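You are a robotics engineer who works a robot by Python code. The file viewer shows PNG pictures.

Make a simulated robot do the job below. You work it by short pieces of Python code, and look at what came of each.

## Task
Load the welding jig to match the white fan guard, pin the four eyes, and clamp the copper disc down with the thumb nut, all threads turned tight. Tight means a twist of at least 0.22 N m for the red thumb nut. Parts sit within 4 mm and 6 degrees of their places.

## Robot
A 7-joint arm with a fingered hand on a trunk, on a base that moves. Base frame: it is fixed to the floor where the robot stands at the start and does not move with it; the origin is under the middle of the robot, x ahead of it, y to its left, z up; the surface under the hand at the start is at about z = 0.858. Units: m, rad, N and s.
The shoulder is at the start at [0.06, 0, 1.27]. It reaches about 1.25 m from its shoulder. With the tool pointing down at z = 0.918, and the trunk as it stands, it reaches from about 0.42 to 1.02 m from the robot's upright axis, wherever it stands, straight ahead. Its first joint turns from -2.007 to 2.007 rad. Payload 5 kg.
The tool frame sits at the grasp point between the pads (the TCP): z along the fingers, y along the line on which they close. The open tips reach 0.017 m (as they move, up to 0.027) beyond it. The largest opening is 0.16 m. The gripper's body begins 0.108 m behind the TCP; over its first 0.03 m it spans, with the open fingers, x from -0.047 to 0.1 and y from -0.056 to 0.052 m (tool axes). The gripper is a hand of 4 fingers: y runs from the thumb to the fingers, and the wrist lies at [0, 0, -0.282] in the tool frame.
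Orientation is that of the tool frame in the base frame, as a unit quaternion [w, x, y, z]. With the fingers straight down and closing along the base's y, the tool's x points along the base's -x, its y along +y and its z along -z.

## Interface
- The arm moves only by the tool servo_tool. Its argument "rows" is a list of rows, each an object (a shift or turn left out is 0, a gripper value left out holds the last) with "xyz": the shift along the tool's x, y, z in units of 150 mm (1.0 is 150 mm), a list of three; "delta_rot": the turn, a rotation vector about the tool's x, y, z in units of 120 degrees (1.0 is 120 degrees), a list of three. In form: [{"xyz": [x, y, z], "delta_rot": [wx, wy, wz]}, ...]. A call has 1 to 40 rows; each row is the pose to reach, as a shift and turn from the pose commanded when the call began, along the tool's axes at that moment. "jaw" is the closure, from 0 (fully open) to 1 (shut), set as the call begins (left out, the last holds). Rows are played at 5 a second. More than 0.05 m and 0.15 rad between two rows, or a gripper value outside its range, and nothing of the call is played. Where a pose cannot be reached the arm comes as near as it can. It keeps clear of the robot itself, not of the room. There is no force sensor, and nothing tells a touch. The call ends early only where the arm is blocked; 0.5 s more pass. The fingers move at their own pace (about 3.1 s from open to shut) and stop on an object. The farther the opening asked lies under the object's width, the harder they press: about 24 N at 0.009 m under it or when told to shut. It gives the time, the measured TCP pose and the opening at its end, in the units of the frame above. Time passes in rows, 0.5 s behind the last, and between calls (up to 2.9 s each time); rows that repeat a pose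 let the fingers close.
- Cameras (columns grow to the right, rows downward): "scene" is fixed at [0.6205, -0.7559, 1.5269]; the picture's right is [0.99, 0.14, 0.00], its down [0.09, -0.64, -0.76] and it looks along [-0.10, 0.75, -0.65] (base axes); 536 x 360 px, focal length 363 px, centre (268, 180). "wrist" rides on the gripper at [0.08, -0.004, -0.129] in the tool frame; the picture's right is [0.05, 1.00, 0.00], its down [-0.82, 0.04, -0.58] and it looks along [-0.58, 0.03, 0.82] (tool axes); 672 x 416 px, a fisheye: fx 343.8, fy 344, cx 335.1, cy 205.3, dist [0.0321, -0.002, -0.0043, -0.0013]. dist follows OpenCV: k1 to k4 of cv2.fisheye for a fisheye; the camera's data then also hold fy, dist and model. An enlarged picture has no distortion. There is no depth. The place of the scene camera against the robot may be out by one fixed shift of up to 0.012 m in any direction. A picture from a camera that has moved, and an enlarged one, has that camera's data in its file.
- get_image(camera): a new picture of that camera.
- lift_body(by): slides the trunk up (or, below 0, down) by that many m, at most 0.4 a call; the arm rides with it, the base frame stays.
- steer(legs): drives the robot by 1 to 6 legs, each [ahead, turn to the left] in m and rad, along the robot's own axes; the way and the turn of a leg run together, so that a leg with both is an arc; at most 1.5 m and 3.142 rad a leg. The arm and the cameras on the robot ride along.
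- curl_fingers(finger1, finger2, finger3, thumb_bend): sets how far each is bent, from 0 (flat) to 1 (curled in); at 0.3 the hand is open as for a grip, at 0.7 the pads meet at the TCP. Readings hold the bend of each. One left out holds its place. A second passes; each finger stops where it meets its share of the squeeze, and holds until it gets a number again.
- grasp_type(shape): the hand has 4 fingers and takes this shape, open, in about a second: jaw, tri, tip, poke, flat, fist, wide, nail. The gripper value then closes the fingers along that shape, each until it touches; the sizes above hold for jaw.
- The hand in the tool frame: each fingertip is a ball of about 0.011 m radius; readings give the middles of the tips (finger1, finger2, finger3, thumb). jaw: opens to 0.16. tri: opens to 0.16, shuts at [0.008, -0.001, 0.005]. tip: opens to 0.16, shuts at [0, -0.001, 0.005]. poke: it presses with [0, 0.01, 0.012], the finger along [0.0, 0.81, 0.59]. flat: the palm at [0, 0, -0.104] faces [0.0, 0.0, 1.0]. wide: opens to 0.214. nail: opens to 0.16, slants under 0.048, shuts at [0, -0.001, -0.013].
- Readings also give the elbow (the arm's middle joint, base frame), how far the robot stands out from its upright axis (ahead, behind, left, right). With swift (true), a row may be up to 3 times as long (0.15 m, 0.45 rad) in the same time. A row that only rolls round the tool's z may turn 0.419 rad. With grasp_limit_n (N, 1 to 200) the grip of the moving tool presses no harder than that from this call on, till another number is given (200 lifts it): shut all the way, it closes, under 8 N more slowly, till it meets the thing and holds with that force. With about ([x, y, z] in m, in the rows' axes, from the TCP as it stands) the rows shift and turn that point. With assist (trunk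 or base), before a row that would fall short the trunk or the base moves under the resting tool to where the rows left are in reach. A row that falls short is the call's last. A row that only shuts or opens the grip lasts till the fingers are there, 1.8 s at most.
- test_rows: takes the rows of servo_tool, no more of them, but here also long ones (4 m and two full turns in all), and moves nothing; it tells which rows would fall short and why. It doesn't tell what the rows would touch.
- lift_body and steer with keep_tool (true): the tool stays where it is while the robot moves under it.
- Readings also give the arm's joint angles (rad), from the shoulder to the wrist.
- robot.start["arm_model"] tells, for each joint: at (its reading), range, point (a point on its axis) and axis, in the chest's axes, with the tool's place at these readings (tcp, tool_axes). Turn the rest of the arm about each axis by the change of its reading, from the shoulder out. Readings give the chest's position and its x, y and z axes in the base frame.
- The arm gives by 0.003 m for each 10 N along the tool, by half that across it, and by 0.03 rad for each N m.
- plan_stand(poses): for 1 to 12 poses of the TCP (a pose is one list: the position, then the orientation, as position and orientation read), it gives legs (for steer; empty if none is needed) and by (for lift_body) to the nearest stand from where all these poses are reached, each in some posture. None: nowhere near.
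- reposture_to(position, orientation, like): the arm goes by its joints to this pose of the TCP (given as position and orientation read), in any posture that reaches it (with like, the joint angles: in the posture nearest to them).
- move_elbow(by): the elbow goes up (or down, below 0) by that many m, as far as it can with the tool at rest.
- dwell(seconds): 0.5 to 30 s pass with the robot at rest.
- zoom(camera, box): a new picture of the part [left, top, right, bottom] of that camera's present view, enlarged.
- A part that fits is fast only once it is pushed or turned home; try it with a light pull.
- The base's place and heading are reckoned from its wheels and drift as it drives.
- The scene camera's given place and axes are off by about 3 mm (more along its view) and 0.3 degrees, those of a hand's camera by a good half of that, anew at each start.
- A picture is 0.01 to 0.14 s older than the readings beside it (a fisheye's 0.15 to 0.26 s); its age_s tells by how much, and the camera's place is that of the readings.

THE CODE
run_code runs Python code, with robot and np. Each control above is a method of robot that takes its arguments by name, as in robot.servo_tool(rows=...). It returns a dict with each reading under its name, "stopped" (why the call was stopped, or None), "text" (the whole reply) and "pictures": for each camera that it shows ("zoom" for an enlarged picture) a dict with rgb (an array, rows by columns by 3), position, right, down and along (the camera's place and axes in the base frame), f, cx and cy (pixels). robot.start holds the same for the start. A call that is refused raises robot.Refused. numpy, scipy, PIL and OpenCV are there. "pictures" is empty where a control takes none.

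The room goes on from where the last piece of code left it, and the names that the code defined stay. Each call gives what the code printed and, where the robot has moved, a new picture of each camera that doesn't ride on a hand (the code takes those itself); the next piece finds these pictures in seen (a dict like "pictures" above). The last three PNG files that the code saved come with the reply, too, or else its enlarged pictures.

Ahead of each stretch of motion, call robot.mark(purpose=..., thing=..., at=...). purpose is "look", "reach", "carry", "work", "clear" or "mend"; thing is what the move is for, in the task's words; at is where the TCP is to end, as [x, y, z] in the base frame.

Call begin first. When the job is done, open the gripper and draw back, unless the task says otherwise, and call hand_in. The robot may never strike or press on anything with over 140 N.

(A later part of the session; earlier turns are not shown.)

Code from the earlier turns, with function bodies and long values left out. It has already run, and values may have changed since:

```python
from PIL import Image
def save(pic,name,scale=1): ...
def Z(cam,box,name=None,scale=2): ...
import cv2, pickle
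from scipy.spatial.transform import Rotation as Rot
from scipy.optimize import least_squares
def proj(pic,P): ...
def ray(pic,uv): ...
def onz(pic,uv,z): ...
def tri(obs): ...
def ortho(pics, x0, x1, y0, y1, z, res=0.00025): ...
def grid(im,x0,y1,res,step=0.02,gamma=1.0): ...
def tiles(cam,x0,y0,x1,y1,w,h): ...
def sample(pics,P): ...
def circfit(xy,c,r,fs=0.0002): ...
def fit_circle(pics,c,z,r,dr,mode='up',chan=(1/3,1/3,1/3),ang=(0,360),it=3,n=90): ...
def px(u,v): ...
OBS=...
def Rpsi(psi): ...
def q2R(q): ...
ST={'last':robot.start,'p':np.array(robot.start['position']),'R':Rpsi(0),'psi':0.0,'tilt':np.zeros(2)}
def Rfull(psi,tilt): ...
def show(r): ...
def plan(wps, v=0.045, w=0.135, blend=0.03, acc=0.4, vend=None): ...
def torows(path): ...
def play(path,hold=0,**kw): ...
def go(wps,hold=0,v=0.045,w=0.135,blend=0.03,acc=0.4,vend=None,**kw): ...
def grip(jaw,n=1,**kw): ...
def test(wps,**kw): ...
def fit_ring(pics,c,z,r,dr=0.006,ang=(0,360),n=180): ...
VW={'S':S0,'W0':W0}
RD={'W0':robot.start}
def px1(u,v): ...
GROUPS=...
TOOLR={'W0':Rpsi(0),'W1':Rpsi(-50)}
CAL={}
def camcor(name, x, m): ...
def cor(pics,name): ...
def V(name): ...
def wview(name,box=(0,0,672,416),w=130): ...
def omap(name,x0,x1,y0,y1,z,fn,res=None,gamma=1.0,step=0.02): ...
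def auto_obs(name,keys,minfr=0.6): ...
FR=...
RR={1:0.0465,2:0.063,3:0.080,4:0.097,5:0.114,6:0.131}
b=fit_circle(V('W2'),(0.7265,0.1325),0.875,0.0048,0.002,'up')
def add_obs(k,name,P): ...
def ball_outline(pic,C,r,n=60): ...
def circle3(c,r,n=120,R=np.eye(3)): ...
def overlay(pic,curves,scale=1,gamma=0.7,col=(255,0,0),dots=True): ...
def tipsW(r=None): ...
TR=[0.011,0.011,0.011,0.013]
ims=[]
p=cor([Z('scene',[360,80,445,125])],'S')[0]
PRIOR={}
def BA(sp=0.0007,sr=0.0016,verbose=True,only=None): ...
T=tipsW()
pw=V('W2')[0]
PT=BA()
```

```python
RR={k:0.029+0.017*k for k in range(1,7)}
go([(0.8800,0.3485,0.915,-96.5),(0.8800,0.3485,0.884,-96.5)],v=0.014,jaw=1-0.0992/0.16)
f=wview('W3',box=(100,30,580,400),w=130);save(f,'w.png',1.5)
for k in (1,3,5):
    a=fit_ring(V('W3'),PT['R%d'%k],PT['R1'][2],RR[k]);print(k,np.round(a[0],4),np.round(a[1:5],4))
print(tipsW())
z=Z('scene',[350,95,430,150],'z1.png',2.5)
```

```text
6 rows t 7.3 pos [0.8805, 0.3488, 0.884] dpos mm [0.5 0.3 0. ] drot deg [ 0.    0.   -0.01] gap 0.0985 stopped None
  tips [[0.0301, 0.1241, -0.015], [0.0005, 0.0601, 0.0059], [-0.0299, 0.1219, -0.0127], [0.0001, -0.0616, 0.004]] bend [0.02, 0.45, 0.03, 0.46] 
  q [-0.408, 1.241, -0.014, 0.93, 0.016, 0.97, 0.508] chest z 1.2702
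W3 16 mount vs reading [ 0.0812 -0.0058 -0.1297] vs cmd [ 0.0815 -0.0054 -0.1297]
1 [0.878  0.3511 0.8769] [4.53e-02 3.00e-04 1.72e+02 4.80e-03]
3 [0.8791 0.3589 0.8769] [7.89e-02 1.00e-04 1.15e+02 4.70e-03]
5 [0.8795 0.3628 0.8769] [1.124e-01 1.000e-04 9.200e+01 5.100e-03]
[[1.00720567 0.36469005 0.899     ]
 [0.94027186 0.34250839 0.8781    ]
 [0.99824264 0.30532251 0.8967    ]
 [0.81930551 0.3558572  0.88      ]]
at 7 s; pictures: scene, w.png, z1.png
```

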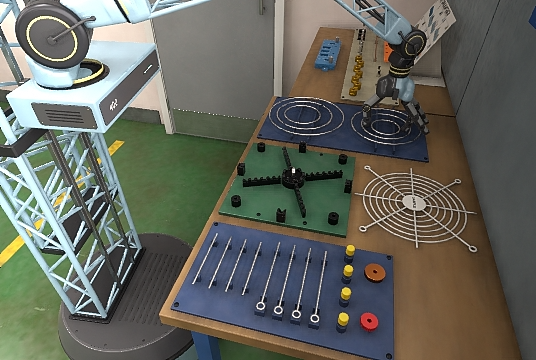

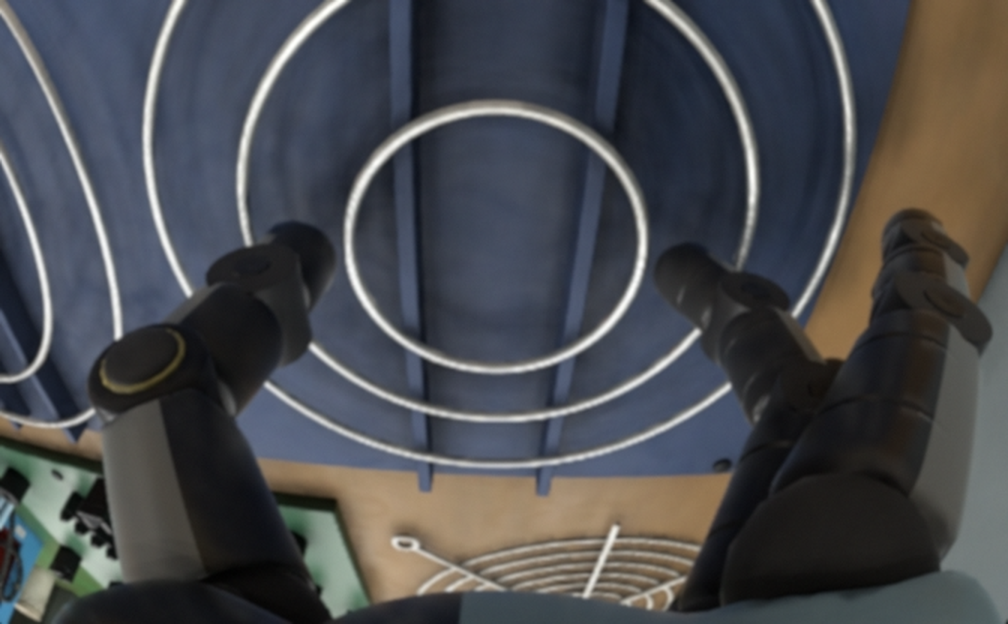

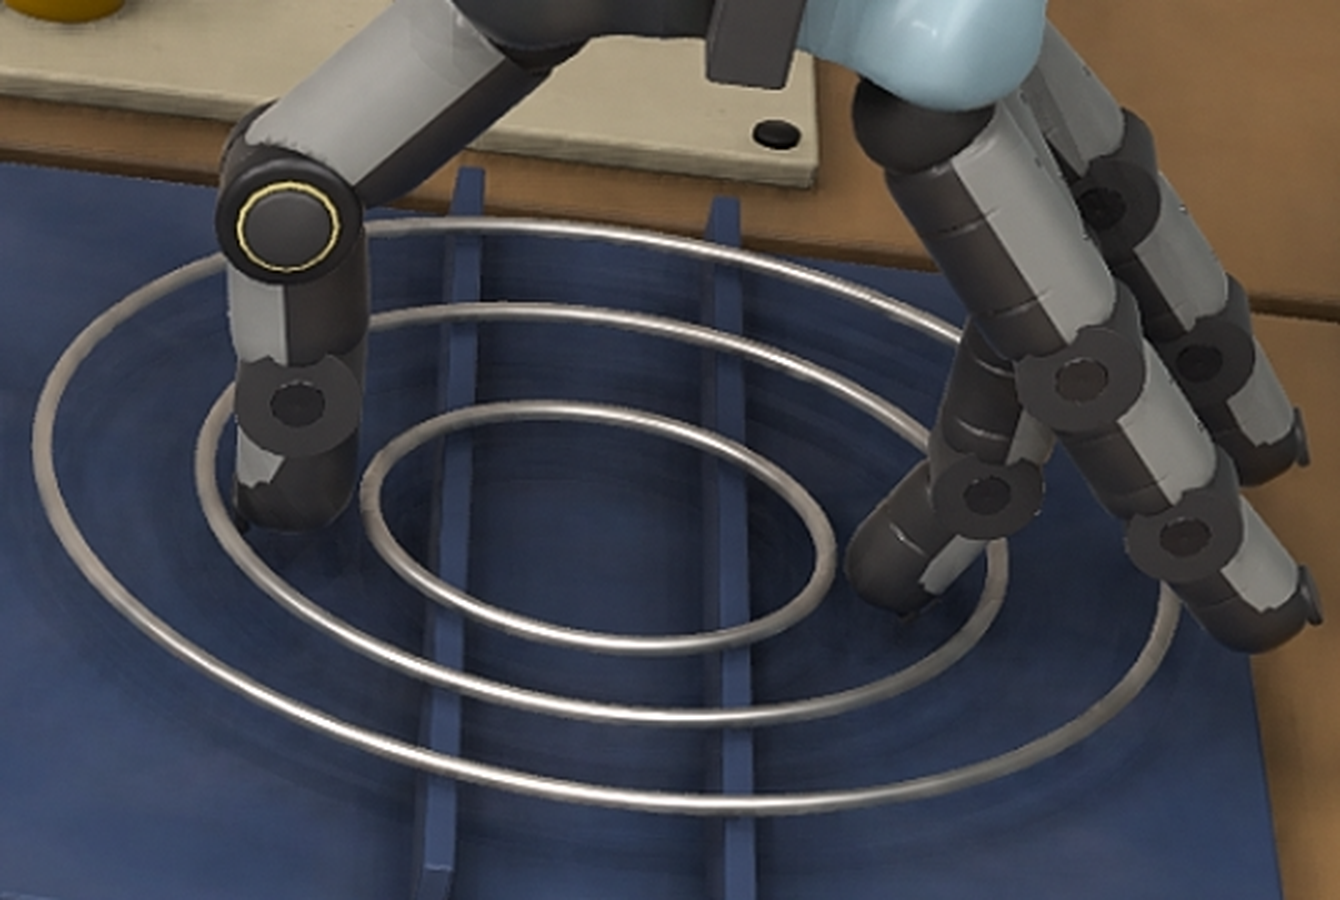

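```python
Ms=[];
for v in ('W0','W1','W2','W3'):
    pc=VW[v][0];Ms.append(TOOLR[v].T@np.stack([pc['right'],pc['down'],pc['along']],1))
Mr=Rot.from_matrix(np.array(Ms));MR=Mr.mean().as_matrix();print(MR.T,np.degrees((Mr*Mr.mean().inv()).as_rotvec()))
MP=np.array([0.0805,-0.0045,-0.129])
def toolcams(name):
    # cameras expressed in the tool frame, tied to view W2 where the tips were matched
    return [dict(p,position=TC[0],right=TC[1][:,0],down=TC[1][:,1],along=TC[1][:,2]) for p in (VW[name] if isinstance(name,str) else name)]
pw=V('W2')[0];r2=RD['W2'];R2=q2R(r2['orientation'])
TC=(R2.T@(pw['position']-np.array(r2['position'])),R2.T@np.stack([pw['right'],pw['down'],pw['along']],1))
print(TC)
def ring_tool(name,k,c,z):
    pics=toolcams(name)
    a=fit_ring(pics,c,z,RR[k],0.008);s=RR[k]/a[1];C=TC[0]+(a[0]-TC[0])*s
    return C,a[2],a[3]
for k,c in ((1,(0,0)),(3,(0.008,0)),(5,(0.012,0))): print(k,ring_tool('W3',k,c,0.008))
for k,c in ((1,(-0.002,0)),(3,(0.006,0)),(5,(0.010,0))): print(k,ring_tool('W2',k,c,0.067))
```

```text
[[ 5.13941427e-02  9.98678374e-01  3.83509262e-04]
 [-8.16132197e-01  4.22212396e-02 -5.76320747e-01]
 [-5.75575259e-01  2.93065165e-02  8.17223500e-01]] [[-0.05217367 -0.12299812  0.00577133]
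 [ 0.00761221  0.25113766 -0.0111556 ]
 [ 0.00606373 -0.03278456 -0.00690021]
 [ 0.03849772 -0.09535434  0.01228445]]
(array([ 0.0790084 , -0.00270011, -0.12790442]), array([[ 0.05269077, -0.8135967 , -0.57890316],
       [ 0.99852766,  0.04217745,  0.03172997],
       [-0.00143617, -0.5798395 ,  0.81474445]]))
1 (array([ 0.00016714, -0.00060134,  0.00974805]), np.float64(0.0002318246467485005), np.int64(175))
3 (array([ 0.00820705, -0.00034251,  0.0094433 ]), np.float64(0.00015393168172724014), np.int64(117))
5 (array([ 0.01229147, -0.00027026,  0.0094917 ]), np.float64(0.00011131276747575192), np.int64(93))
1 (array([-0.00261736, -0.00084501,  0.0667553 ]), np.float64(0.00018345761544090455), np.int64(173))
3 (array([ 0.00533823, -0.0006887 ,  0.06688223]), np.float64(5.939930546281641e-05), np.int64(146))
5 (array([ 0.00930158, -0.00071976,  0.06675168]), np.float64(8.151128074491976e-05), np.int64(114))
at 7 s; pictures: none, as the robot has not moved
```

```python
f=wview('W3',box=(100,30,580,400),w=130)
print(f['age_s'],f['position'])
for k,c in ((1,(0,0)),(3,(0.008,0)),(5,(0.012,0))): print(k,ring_tool('W3',k,c,0.008))
for k in (1,3,5):
    a=fit_ring(V('W3'),PT['R%d'%k],PT['R1'][2],RR[k]);print(k,np.round(a[0],4),np.round(a[1:5],4))
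```

```text
W3 16 mount vs reading [ 0.0812 -0.0058 -0.1297] vs cmd [ 0.0815 -0.0054 -0.1297]
0.245 [0.8839 0.4301 1.0137]
1 (array([ 0.00025337, -0.00059064,  0.00960977]), np.float64(0.00021665709342542916), np.int64(173))
3 (array([ 0.00820755, -0.00033091,  0.00943593]), np.float64(0.00012636062239396173), np.int64(110))
5 (array([ 0.01228459, -0.00027458,  0.00948396]), np.float64(0.00010905665319378699), np.int64(91))
1 [0.8781 0.3512 0.8769] [4.53e-02 3.00e-04 1.72e+02 4.90e-03]
3 [0.8791 0.3589 0.8769] [7.89e-02 1.00e-04 1.14e+02 4.80e-03]
5 [0.8795 0.3628 0.8769] [1.124e-01 1.000e-04 9.300e+01 5.100e-03]
at 7 s; pictures: 163_zoom.png, 164_zoom.png, 165_zoom.png
```

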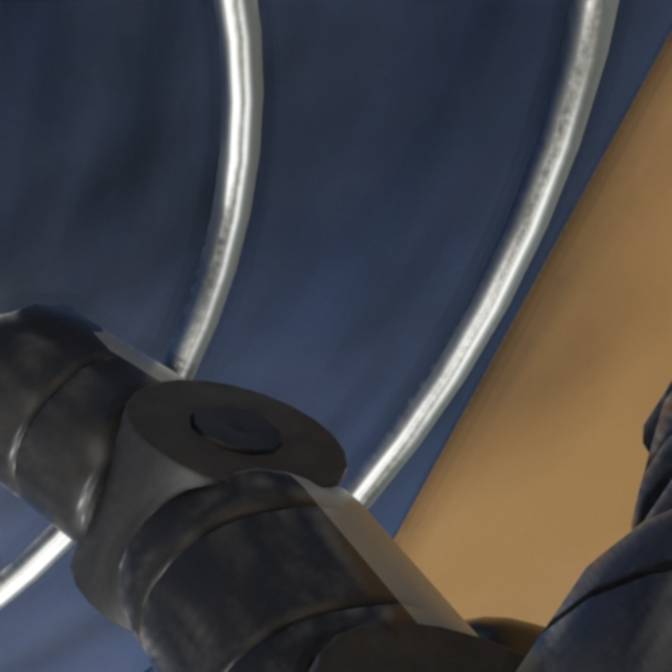

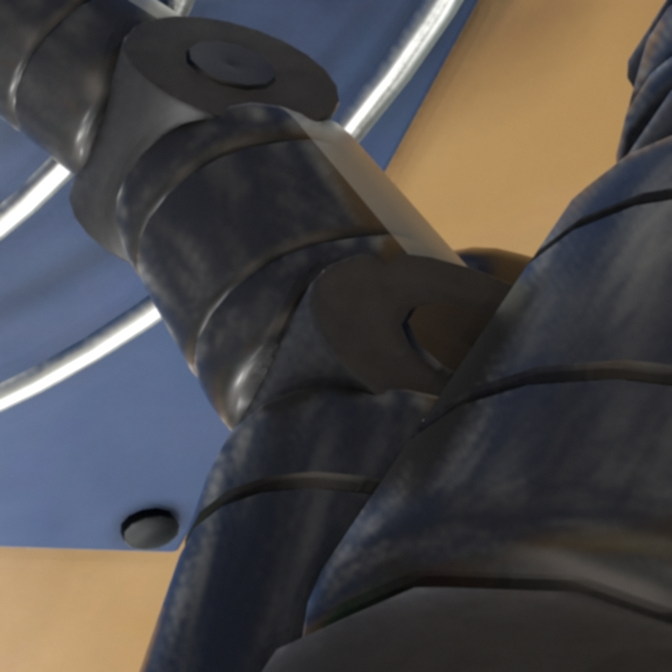

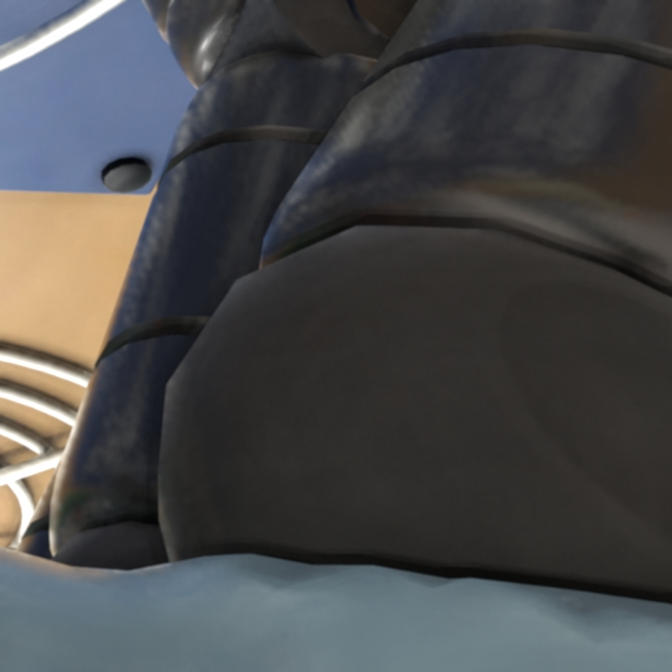

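```python
T=tipsW()
p=cor([Z('scene',[352,100,437,150])],'S')[0]
Image.fromarray(overlay(p,[ball_outline(p,T[i],TR[i]) for i in range(4)]+[circle3(PT['R%d'%k],RR[k]) for k in (1,3,5)],3)).save('z1.png')
print(p['age_s'])
```

```text
0.077
at 7 s; pictures: z1.png
```

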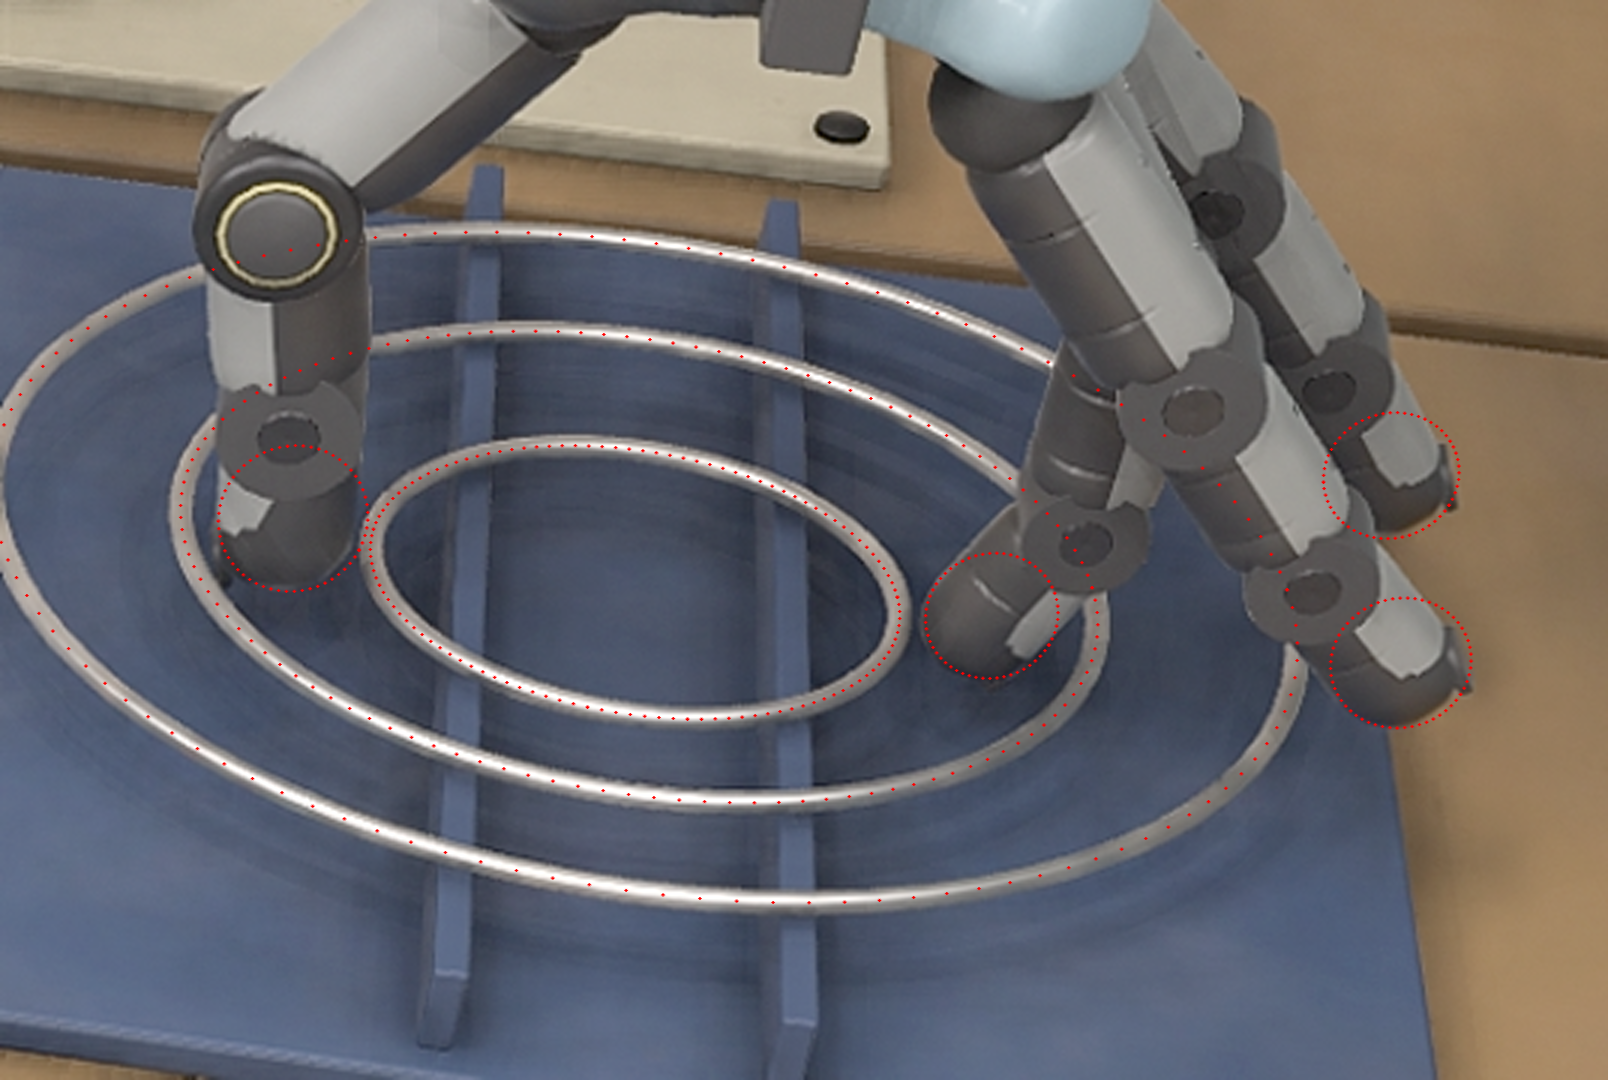

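```python
ST0=ST['p'].copy()
r=play(np.array([[0.8797,0.3485,0.8833,-96.5,0,0]]*3),jaw=1.0,grasp_limit_n=10)
robot.mark(purpose='carry',thing='smallest ring',at=[0.5917,0.036,0.888])
go([(0.8797,0.3485,0.915,-96.5)],v=0.014,hold=1)
f=wview('W4',box=(160,40,520,300),w=130);save(f,'w.png',1.5)
print(ring_tool('W4',1,(0,0),0.006))
z=Z('scene',[350,85,430,140],'z1.png',2)
```

```text
3 rows t 9.1 pos [0.8801, 0.3489, 0.884] dpos mm [0.4 0.4 0.7] drot deg [ 0.    0.   -0.01] gap 0.0896 stopped None
  tips [[0.03, 0.1023, 0.0017], [0.0002, 0.0544, 0.0061], [-0.0303, 0.1068, -0.0006], [-0.0001, -0.0588, 0.0039]] bend [0.21, 0.48, 0.17, 0.48] 
  q [-0.408, 1.241, -0.014, 0.93, 0.016, 0.97, 0.508] chest z 1.2702
5 rows t 10.4 pos [0.8807, 0.349, 0.9153] dpos mm [1.  0.5 0.3] drot deg [ 0.    0.   -0.01] gap 0.1035 stopped None
  tips [[0.03, 0.0952, 0.0047], [0.0002, 0.0544, 0.0061], [-0.0301, 0.0947, 0.0053], [-0.0001, -0.0588, 0.0039]] bend [0.27, 0.48, 0.27, 0.42] 
  q [-0.408, 1.199, -0.014, 0.946, 0.016, 0.995, 0.508] chest z 1.2702
W4 9 mount vs reading [ 0.0801 -0.0059 -0.1292] vs cmd [ 0.0808 -0.005  -0.1295]
(array([ 0.00078262, -0.00132048,  0.00525027]), np.float64(0.00021428303823531336), np.int64(154))
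at 10 s; pictures: scene, w.png, z1.png
```

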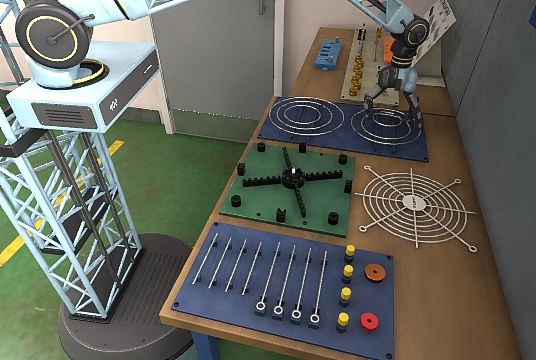

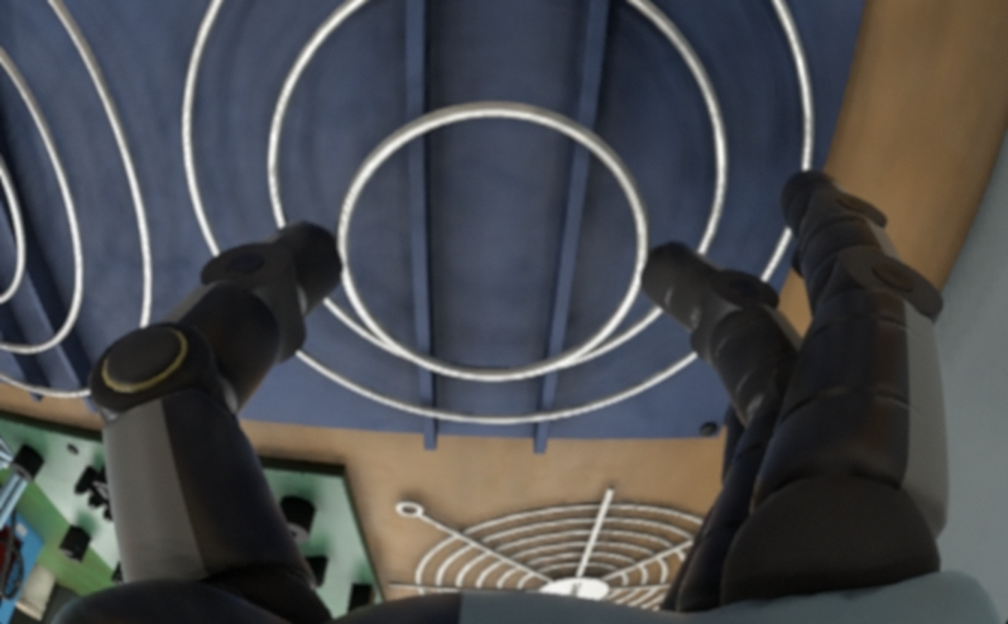

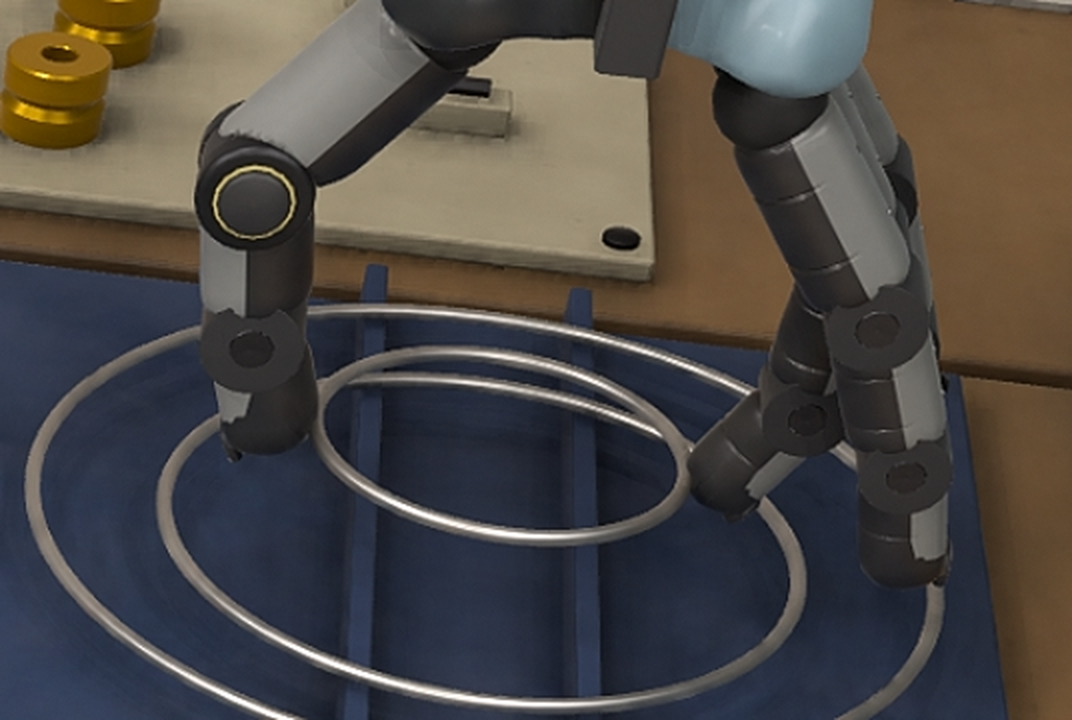

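```python
def jigframe():
    Pp=np.array([PT[k] for k in ('pNE','pNW','pSW','pSE')]);c=Pp.mean(0)
    a=np.degrees(np.arctan2(Pp[:,1]-c[1],Pp[:,0]-c[0]))-np.array([45,135,225,315]);a=(a+180)%360-180
    return c,a.mean(),np.hypot(*(Pp-c)[:,:2].T)
JC,JA,rr=jigframe();print(JC,JA,rr)
def J(r,a,z,t=0):
    a=np.radians(JA+a);return np.array([JC[0]+r*np.cos(a)-t*np.sin(a),JC[1]+r*np.sin(a)+t*np.cos(a),z])
def elev(pics,a,t,r0,r1,z0,z1,res=0.0001,gamma=0.5):
    rs=np.arange(r0,r1,res);zs=np.arange(z1,z0,-res);Rr,Zz=np.meshgrid(rs,zs);an=np.radians(JA+a)
    P=np.stack([JC[0]+Rr*np.cos(an)-t*np.sin(an),JC[1]+Rr*np.sin(an)+t*np.cos(an),Zz],-1)
    im=np.nan_to_num(sample(pics,P));im=np.ascontiguousarray((255*(im/255)**gamma).astype(np.uint8))
    for r in np.arange(np.ceil(r0/0.01)*0.01,r1,0.01):
        u=int((r-r0)/res);cv2.line(im,(u,0),(u,10),(255,255,0),1);cv2.putText(im,'%d'%round(r*1e3),(u-10,22),0,0.4,(255,255,0),1)
    for z in np.arange(np.ceil(z0/0.005)*0.005,z1,0.005):
        v=int((z1-z)/res);cv2.line(im,(0,v),(im.shape[1],v),(255,255,0),1) if round(z*1e3)%10==0 else cv2.line(im,(0,v),(15,v),(255,255,0),1);cv2.putText(im,'%d'%round(z*1e3),(16,v-2),0,0.4,(255,255,0),1)
    return im
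a=elev(V('S'),22.5,-0.004,-0.02,0.15,0.855,0.925,0.00012);b=elev(V('W1'),22.5,0.004,-0.02,0.15,0.855,0.925,0.00012)
Image.fromarray(np.vstack([a,b])).save('z1.png')
for k in (3,5):
    S1=tiles('scene',340,95,435,155,60,40)
    a=fit_ring(cor(S1,'S'),PT['R%d'%k],0.877,RR[k],0.012);print(k,np.round(a[0],4),np.round(a[1:5],4))
```

```text
[0.59161156 0.03616088 0.88444039] -6.565782392249375 [0.17992432 0.17999882 0.179988   0.1799159 ]
3 [0.8801 0.3564 0.877 ] [7.99e-02 0.00e+00 8.20e+01 5.00e-03]
5 [0.8803 0.3603 0.877 ] [1.139e-01 0.000e+00 7.000e+01 5.200e-03]
at 10 s; pictures: z1.png
```

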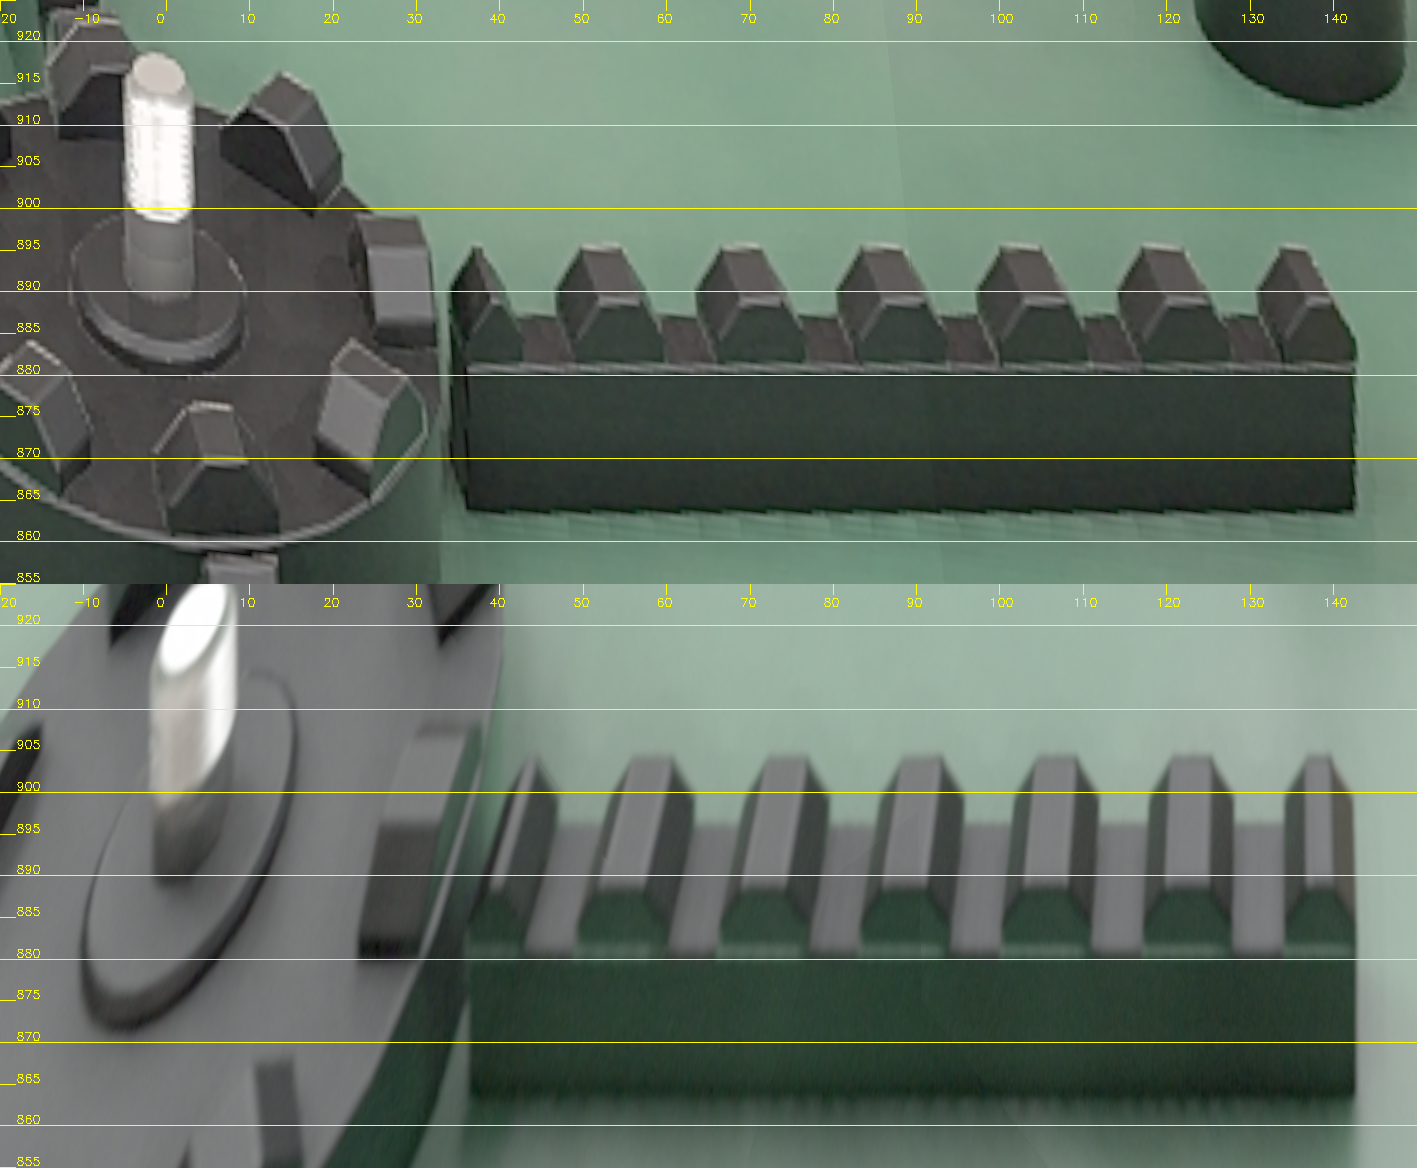

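```python
def tcp_for(Pw,pt,psi,tilt=(0,0)): return np.asarray(Pw)-Rfull(psi,tilt)@np.asarray(pt)
rt=np.array([0.0008,-0.0013,0.0053])
tg=tcp_for([JC[0],JC[1],0.8827],rt,-115);print(tg)
go([(0.87,0.338,0.955,-97),(tg[0],tg[1],0.955,-115),(tg[0],tg[1],0.905,-115)],hold=1,vend=0.25)
f=wview('W5');save(f,'w.png',1.5)
print(ring_tool('W5',1,(0,0),0.006))
omap('W5',0.39,0.79,-0.17,0.23,0.8844,'o2.png',gamma=0.7)
z=Z('scene',[245,145,335,205],'z1.png',2)
```

```text
[0.59245166 0.03488643 0.888     ]
15 rows t 13.6 pos [0.5922, 0.0348, 0.9032] dpos mm [-0.3 -0.1 -1.8] drot deg [0.35 0.09 0.  ] gap 0.1035 stopped None
  tips [[0.03, 0.0952, 0.0047], [0.0002, 0.0544, 0.0061], [-0.0301, 0.0947, 0.0053], [-0.0001, -0.0588, 0.0039]] bend [0.27, 0.48, 0.27, 0.42] 
  q [-0.094, 0.724, -0.038, 2.133, 0.105, 0.29, 0.401] chest z 1.2702
W5 24 mount vs reading [ 0.0792 -0.0054 -0.1294] vs cmd [ 0.0788 -0.0048 -0.1278]
(array([ 0.00096219, -0.00135423,  0.00584548]), np.float64(0.0001958517760256781), np.int64(145))
at 14 s; pictures: scene, w.png, o2.png, z1.png
```

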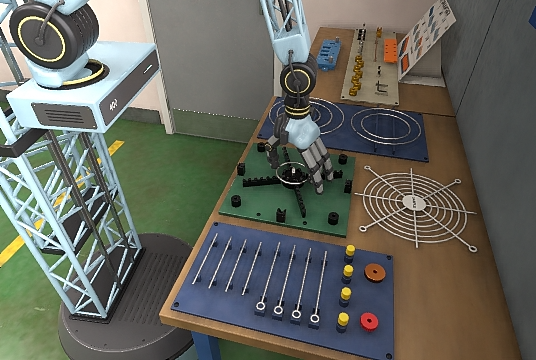

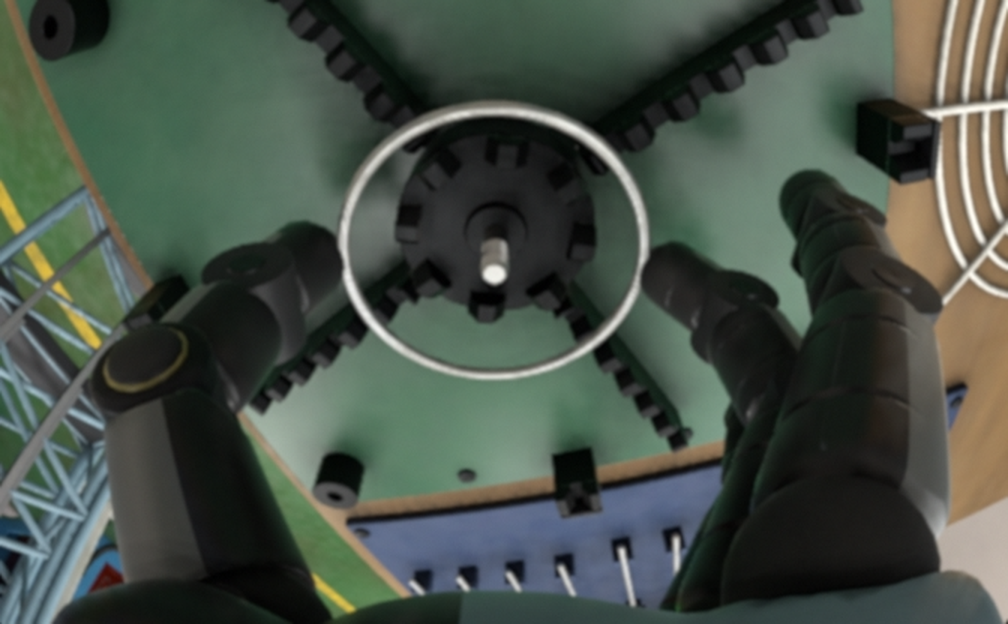

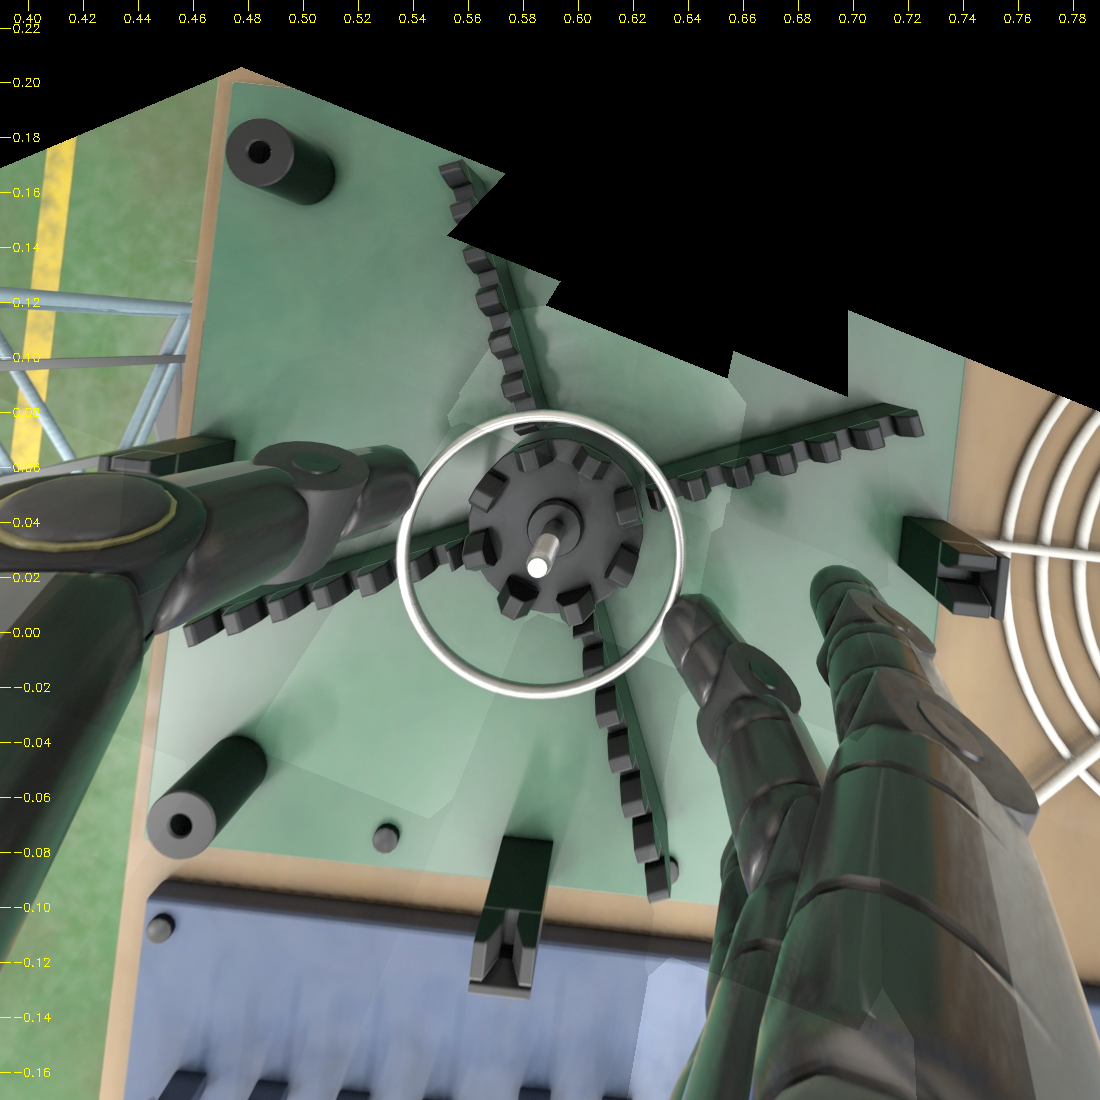

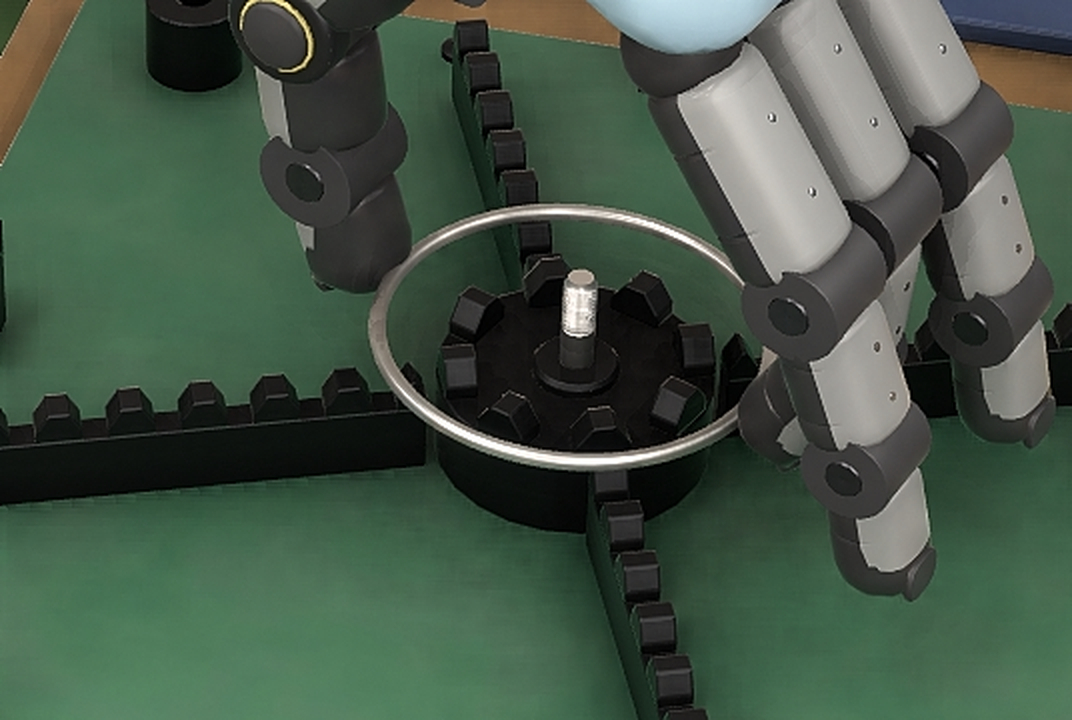

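```python
PT['stud']=np.r_[JC[:2],0.9155];FR['stud']=(0.0031,'down')
def resect(name,keys,dr=0.004,verbose=True,seed=None,extra=[]):
    # pose of this wrist view from known points
    pics=V(name);C=pics[0]['position'];ob=list(extra)
    for k in keys:
        P=PT[k];r,m=FR[k] if k in FR else FR[k[0]]
        c0=P if seed is None or k not in seed else seed[k]
        a=fit_circle(pics,c0,P[2],r,dr,m,it=4)
        if a is None or a[3]<0.55 or abs(a[1]-r)>0.0012: print(' skip',k,None if a is None else (np.round(a[0],4),round(a[1],4),a[3]));continue
        ob.append((k,a[0]))
    D=np.array([p-C for k,p in ob]);D/=np.linalg.norm(D,axis=1)[:,None];P=np.array([PT[k] for k,p in ob])
    f=lambda x:np.r_[(np.cross(P-C-x[:3],Rot.from_rotvec(x[3:]).apply(D))/0.0002).ravel(),x[:3]/0.004,x[3:]/0.004]
    s=least_squares(f,np.zeros(6),x_scale=0.001,loss='soft_l1')
    if verbose: print(name,'shift mm',np.round(s.x[:3]*1e3,2),'rot deg',np.round(np.degrees(s.x[3:]),2),'res',dict(zip([k for k,p in ob],np.round(np.linalg.norm(s.fun[:-6].reshape(-1,3),axis=1)*0.2,2).tolist())))
    Rc=Rot.from_rotvec(s.x[3:]).as_matrix()
    out=[dict(p,position=p['position']+s.x[:3],right=Rc@p['right'],down=Rc@p['down'],along=Rc@p['along']) for p in pics]
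    Rw=np.stack([out[0]['right'],out[0]['down'],out[0]['along']],1)@TC[1].T;pw_=out[0]['position']-Rw@TC[0]
    if verbose: print('  tool at',np.round(pw_,4),'minus cmd mm',np.round((pw_-ST['p'])*1e3,1),'rot',np.round(np.degrees(Rot.from_matrix(ST['R'].T@Rw).as_rotvec()),2))
    return out,pw_,Rw,ob
pc=V('W5')[0]
def seedfrom(xy,z0,k): return onz(pc,proj(pc,np.r_[xy,z0]),PT[k][2])
sd={'pNW':(0.4843,0.1745),'pSW':(0.4558,-0.0702),'stud':(0.5853,0.0234),'sG':(0.530,-0.0747),'sH':(0.4483,-0.1075)}
o,pw_,Rw,ob=resect('W5',list(sd),0.002,seed={k:seedfrom(v,0.8844,k) for k,v in sd.items()})
print('ring',pw_+Rw@np.array([0.00096,-0.00135,0.0058]),JC)
T=tipsW();r=ST['last']
p=cor([Z('scene',[255,150,340,200])],'S')[0]
Image.fromarray(overlay(p,[ball_outline(p,T[i],TR[i]) for i in range(4)]+[circle3(np.array(r['position'])+q2R(r['orientation'])@rt,0.046),circle3(PT['stud'],0.003,20)],3)).save('z1.png')
```

```text
skip sH (array([ 0.4194, -0.1433,  0.8597]), np.float64(0.0062), np.float64(0.4444444444444444))
W5 shift mm [-0.22 -2.56  6.73] rot deg [ 0.46 -0.42 -0.28] res {'pNW': 0.14, 'pSW': 0.12, 'stud': 0.26, 'sG': 0.15}
  tool at [0.591  0.0328 0.9093] minus cmd mm [-1.5 -2.1  4.3] rot [0.03 0.64 0.28]
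ring [0.59017922 0.03431866 0.90355957] [0.59161156 0.03616088 0.88444039]
at 14 s; pictures: z1.png
```

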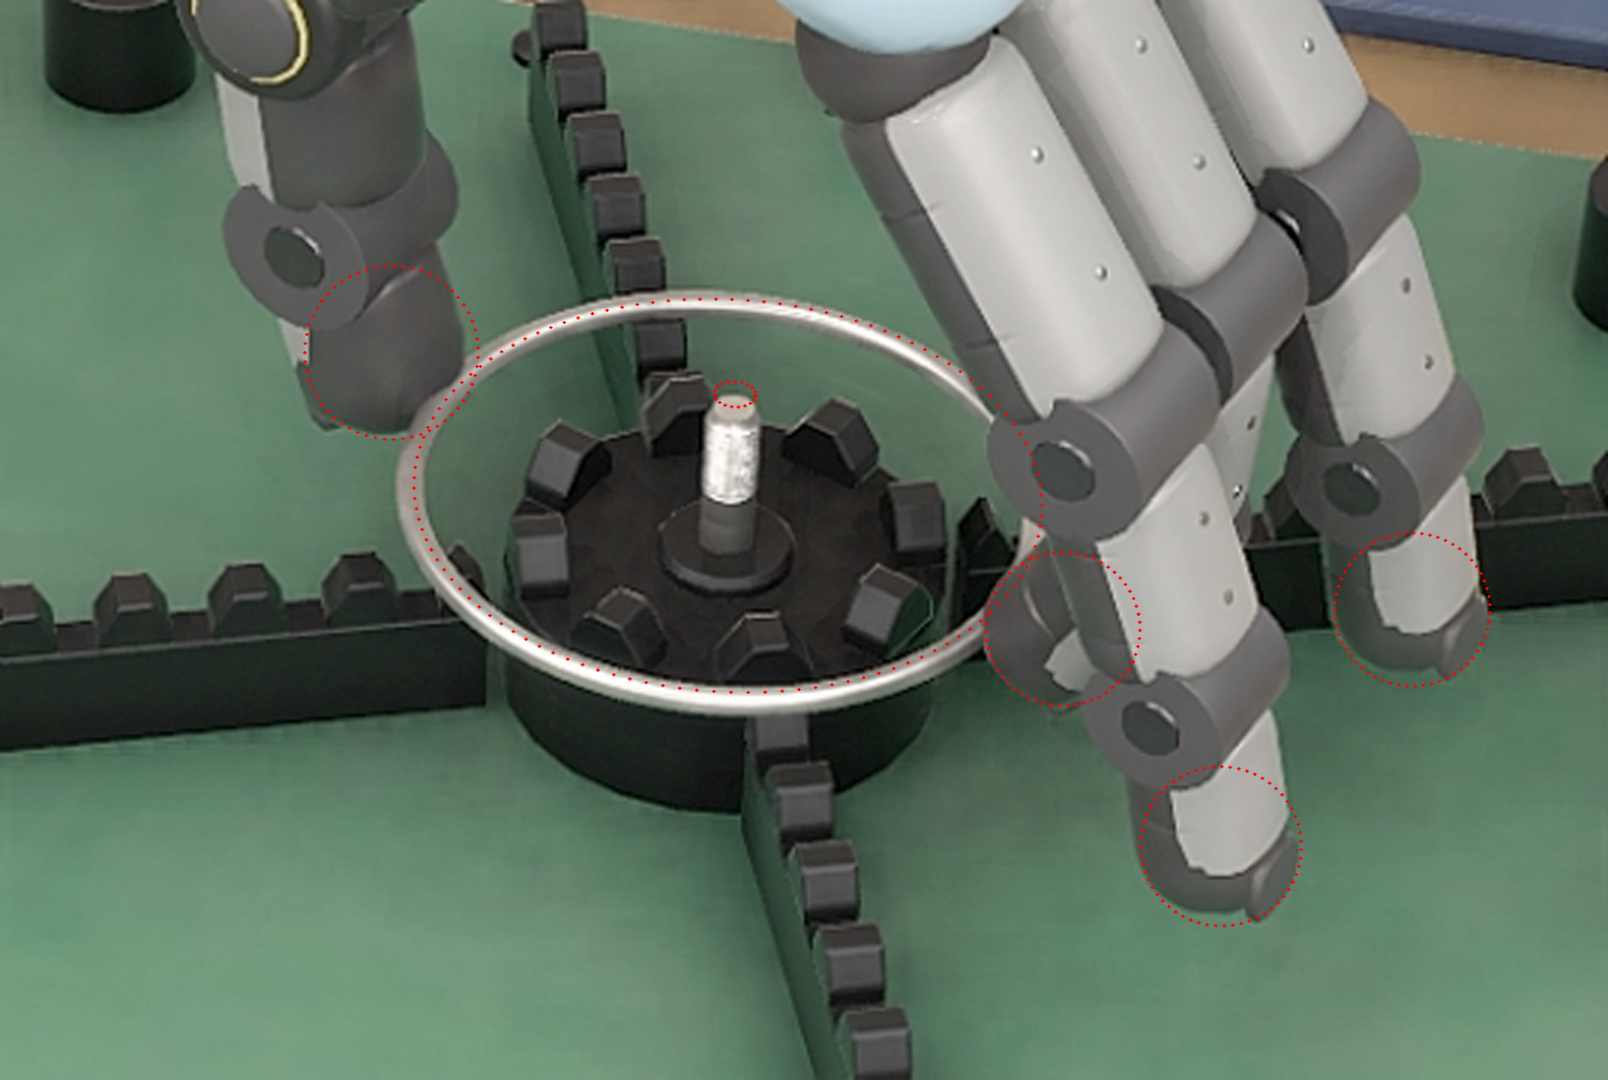

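```python
r=robot.dwell(seconds=0.5);ST['last']=r;show(r)
f=wview('W6')
print(f['position'],VW['W5'][0]['position'])
print(ring_tool('W6',1,(0,0),0.006))
PT['stud'][2]=0.9132
o,pw_,Rw,ob=resect('W6',list(sd),0.003,seed={k:seedfrom(v,0.8844,k) for k,v in sd.items()})
print([(k,np.round(p-PT[k],4)) for k,p in ob])
save(f,'w.png',1)
```

```text
t 14.1 pos [0.5924, 0.0348, 0.9037] dpos mm [-0.1 -0.1 -1.3] drot deg [0.25 0.03 0.  ] gap 0.1035 stopped None
  tips [[0.03, 0.0952, 0.0047], [0.0002, 0.0544, 0.0061], [-0.0301, 0.0947, 0.0053], [-0.0001, -0.0588, 0.0039]] bend [0.27, 0.48, 0.27, 0.42] 
  q [-0.096, 0.723, -0.038, 2.133, 0.105, 0.29, 0.403] chest z 1.2702
W6 24 mount vs reading [ 0.0789 -0.0054 -0.1295] vs cmd [ 0.0788 -0.0048 -0.1283]
[0.6214 0.1083 1.0333] [0.6214 0.1083 1.0328]
(array([ 0.00123933, -0.00122363,  0.00518613]), np.float64(0.0001888028892922597), np.int64(152))
 skip pNW (array([0.4853, 0.1739, 0.8844]), np.float64(0.0054), np.float64(0.5444444444444444))
 skip sH (array([ 0.4187, -0.1409,  0.8597]), np.float64(0.0078), np.float64(0.4111111111111111))
W6 shift mm [ 1.73 -0.35  6.34] rot deg [0.75 0.16 0.07] res {'pSW': 0.23, 'stud': 0.06, 'sG': 0.34}
  tool at [0.5923 0.0354 0.9094] minus cmd mm [-0.2  0.6  4.4] rot [ 0.59  0.68 -0.08]
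[('pSW', array([0.0038, 0.0042, 0.    ])), ('stud', array([-0.0001,  0.002 ,  0.    ])), ('sG', array([0.0006, 0.0025, 0.    ]))]
at 14 s; pictures: scene, w.png
```

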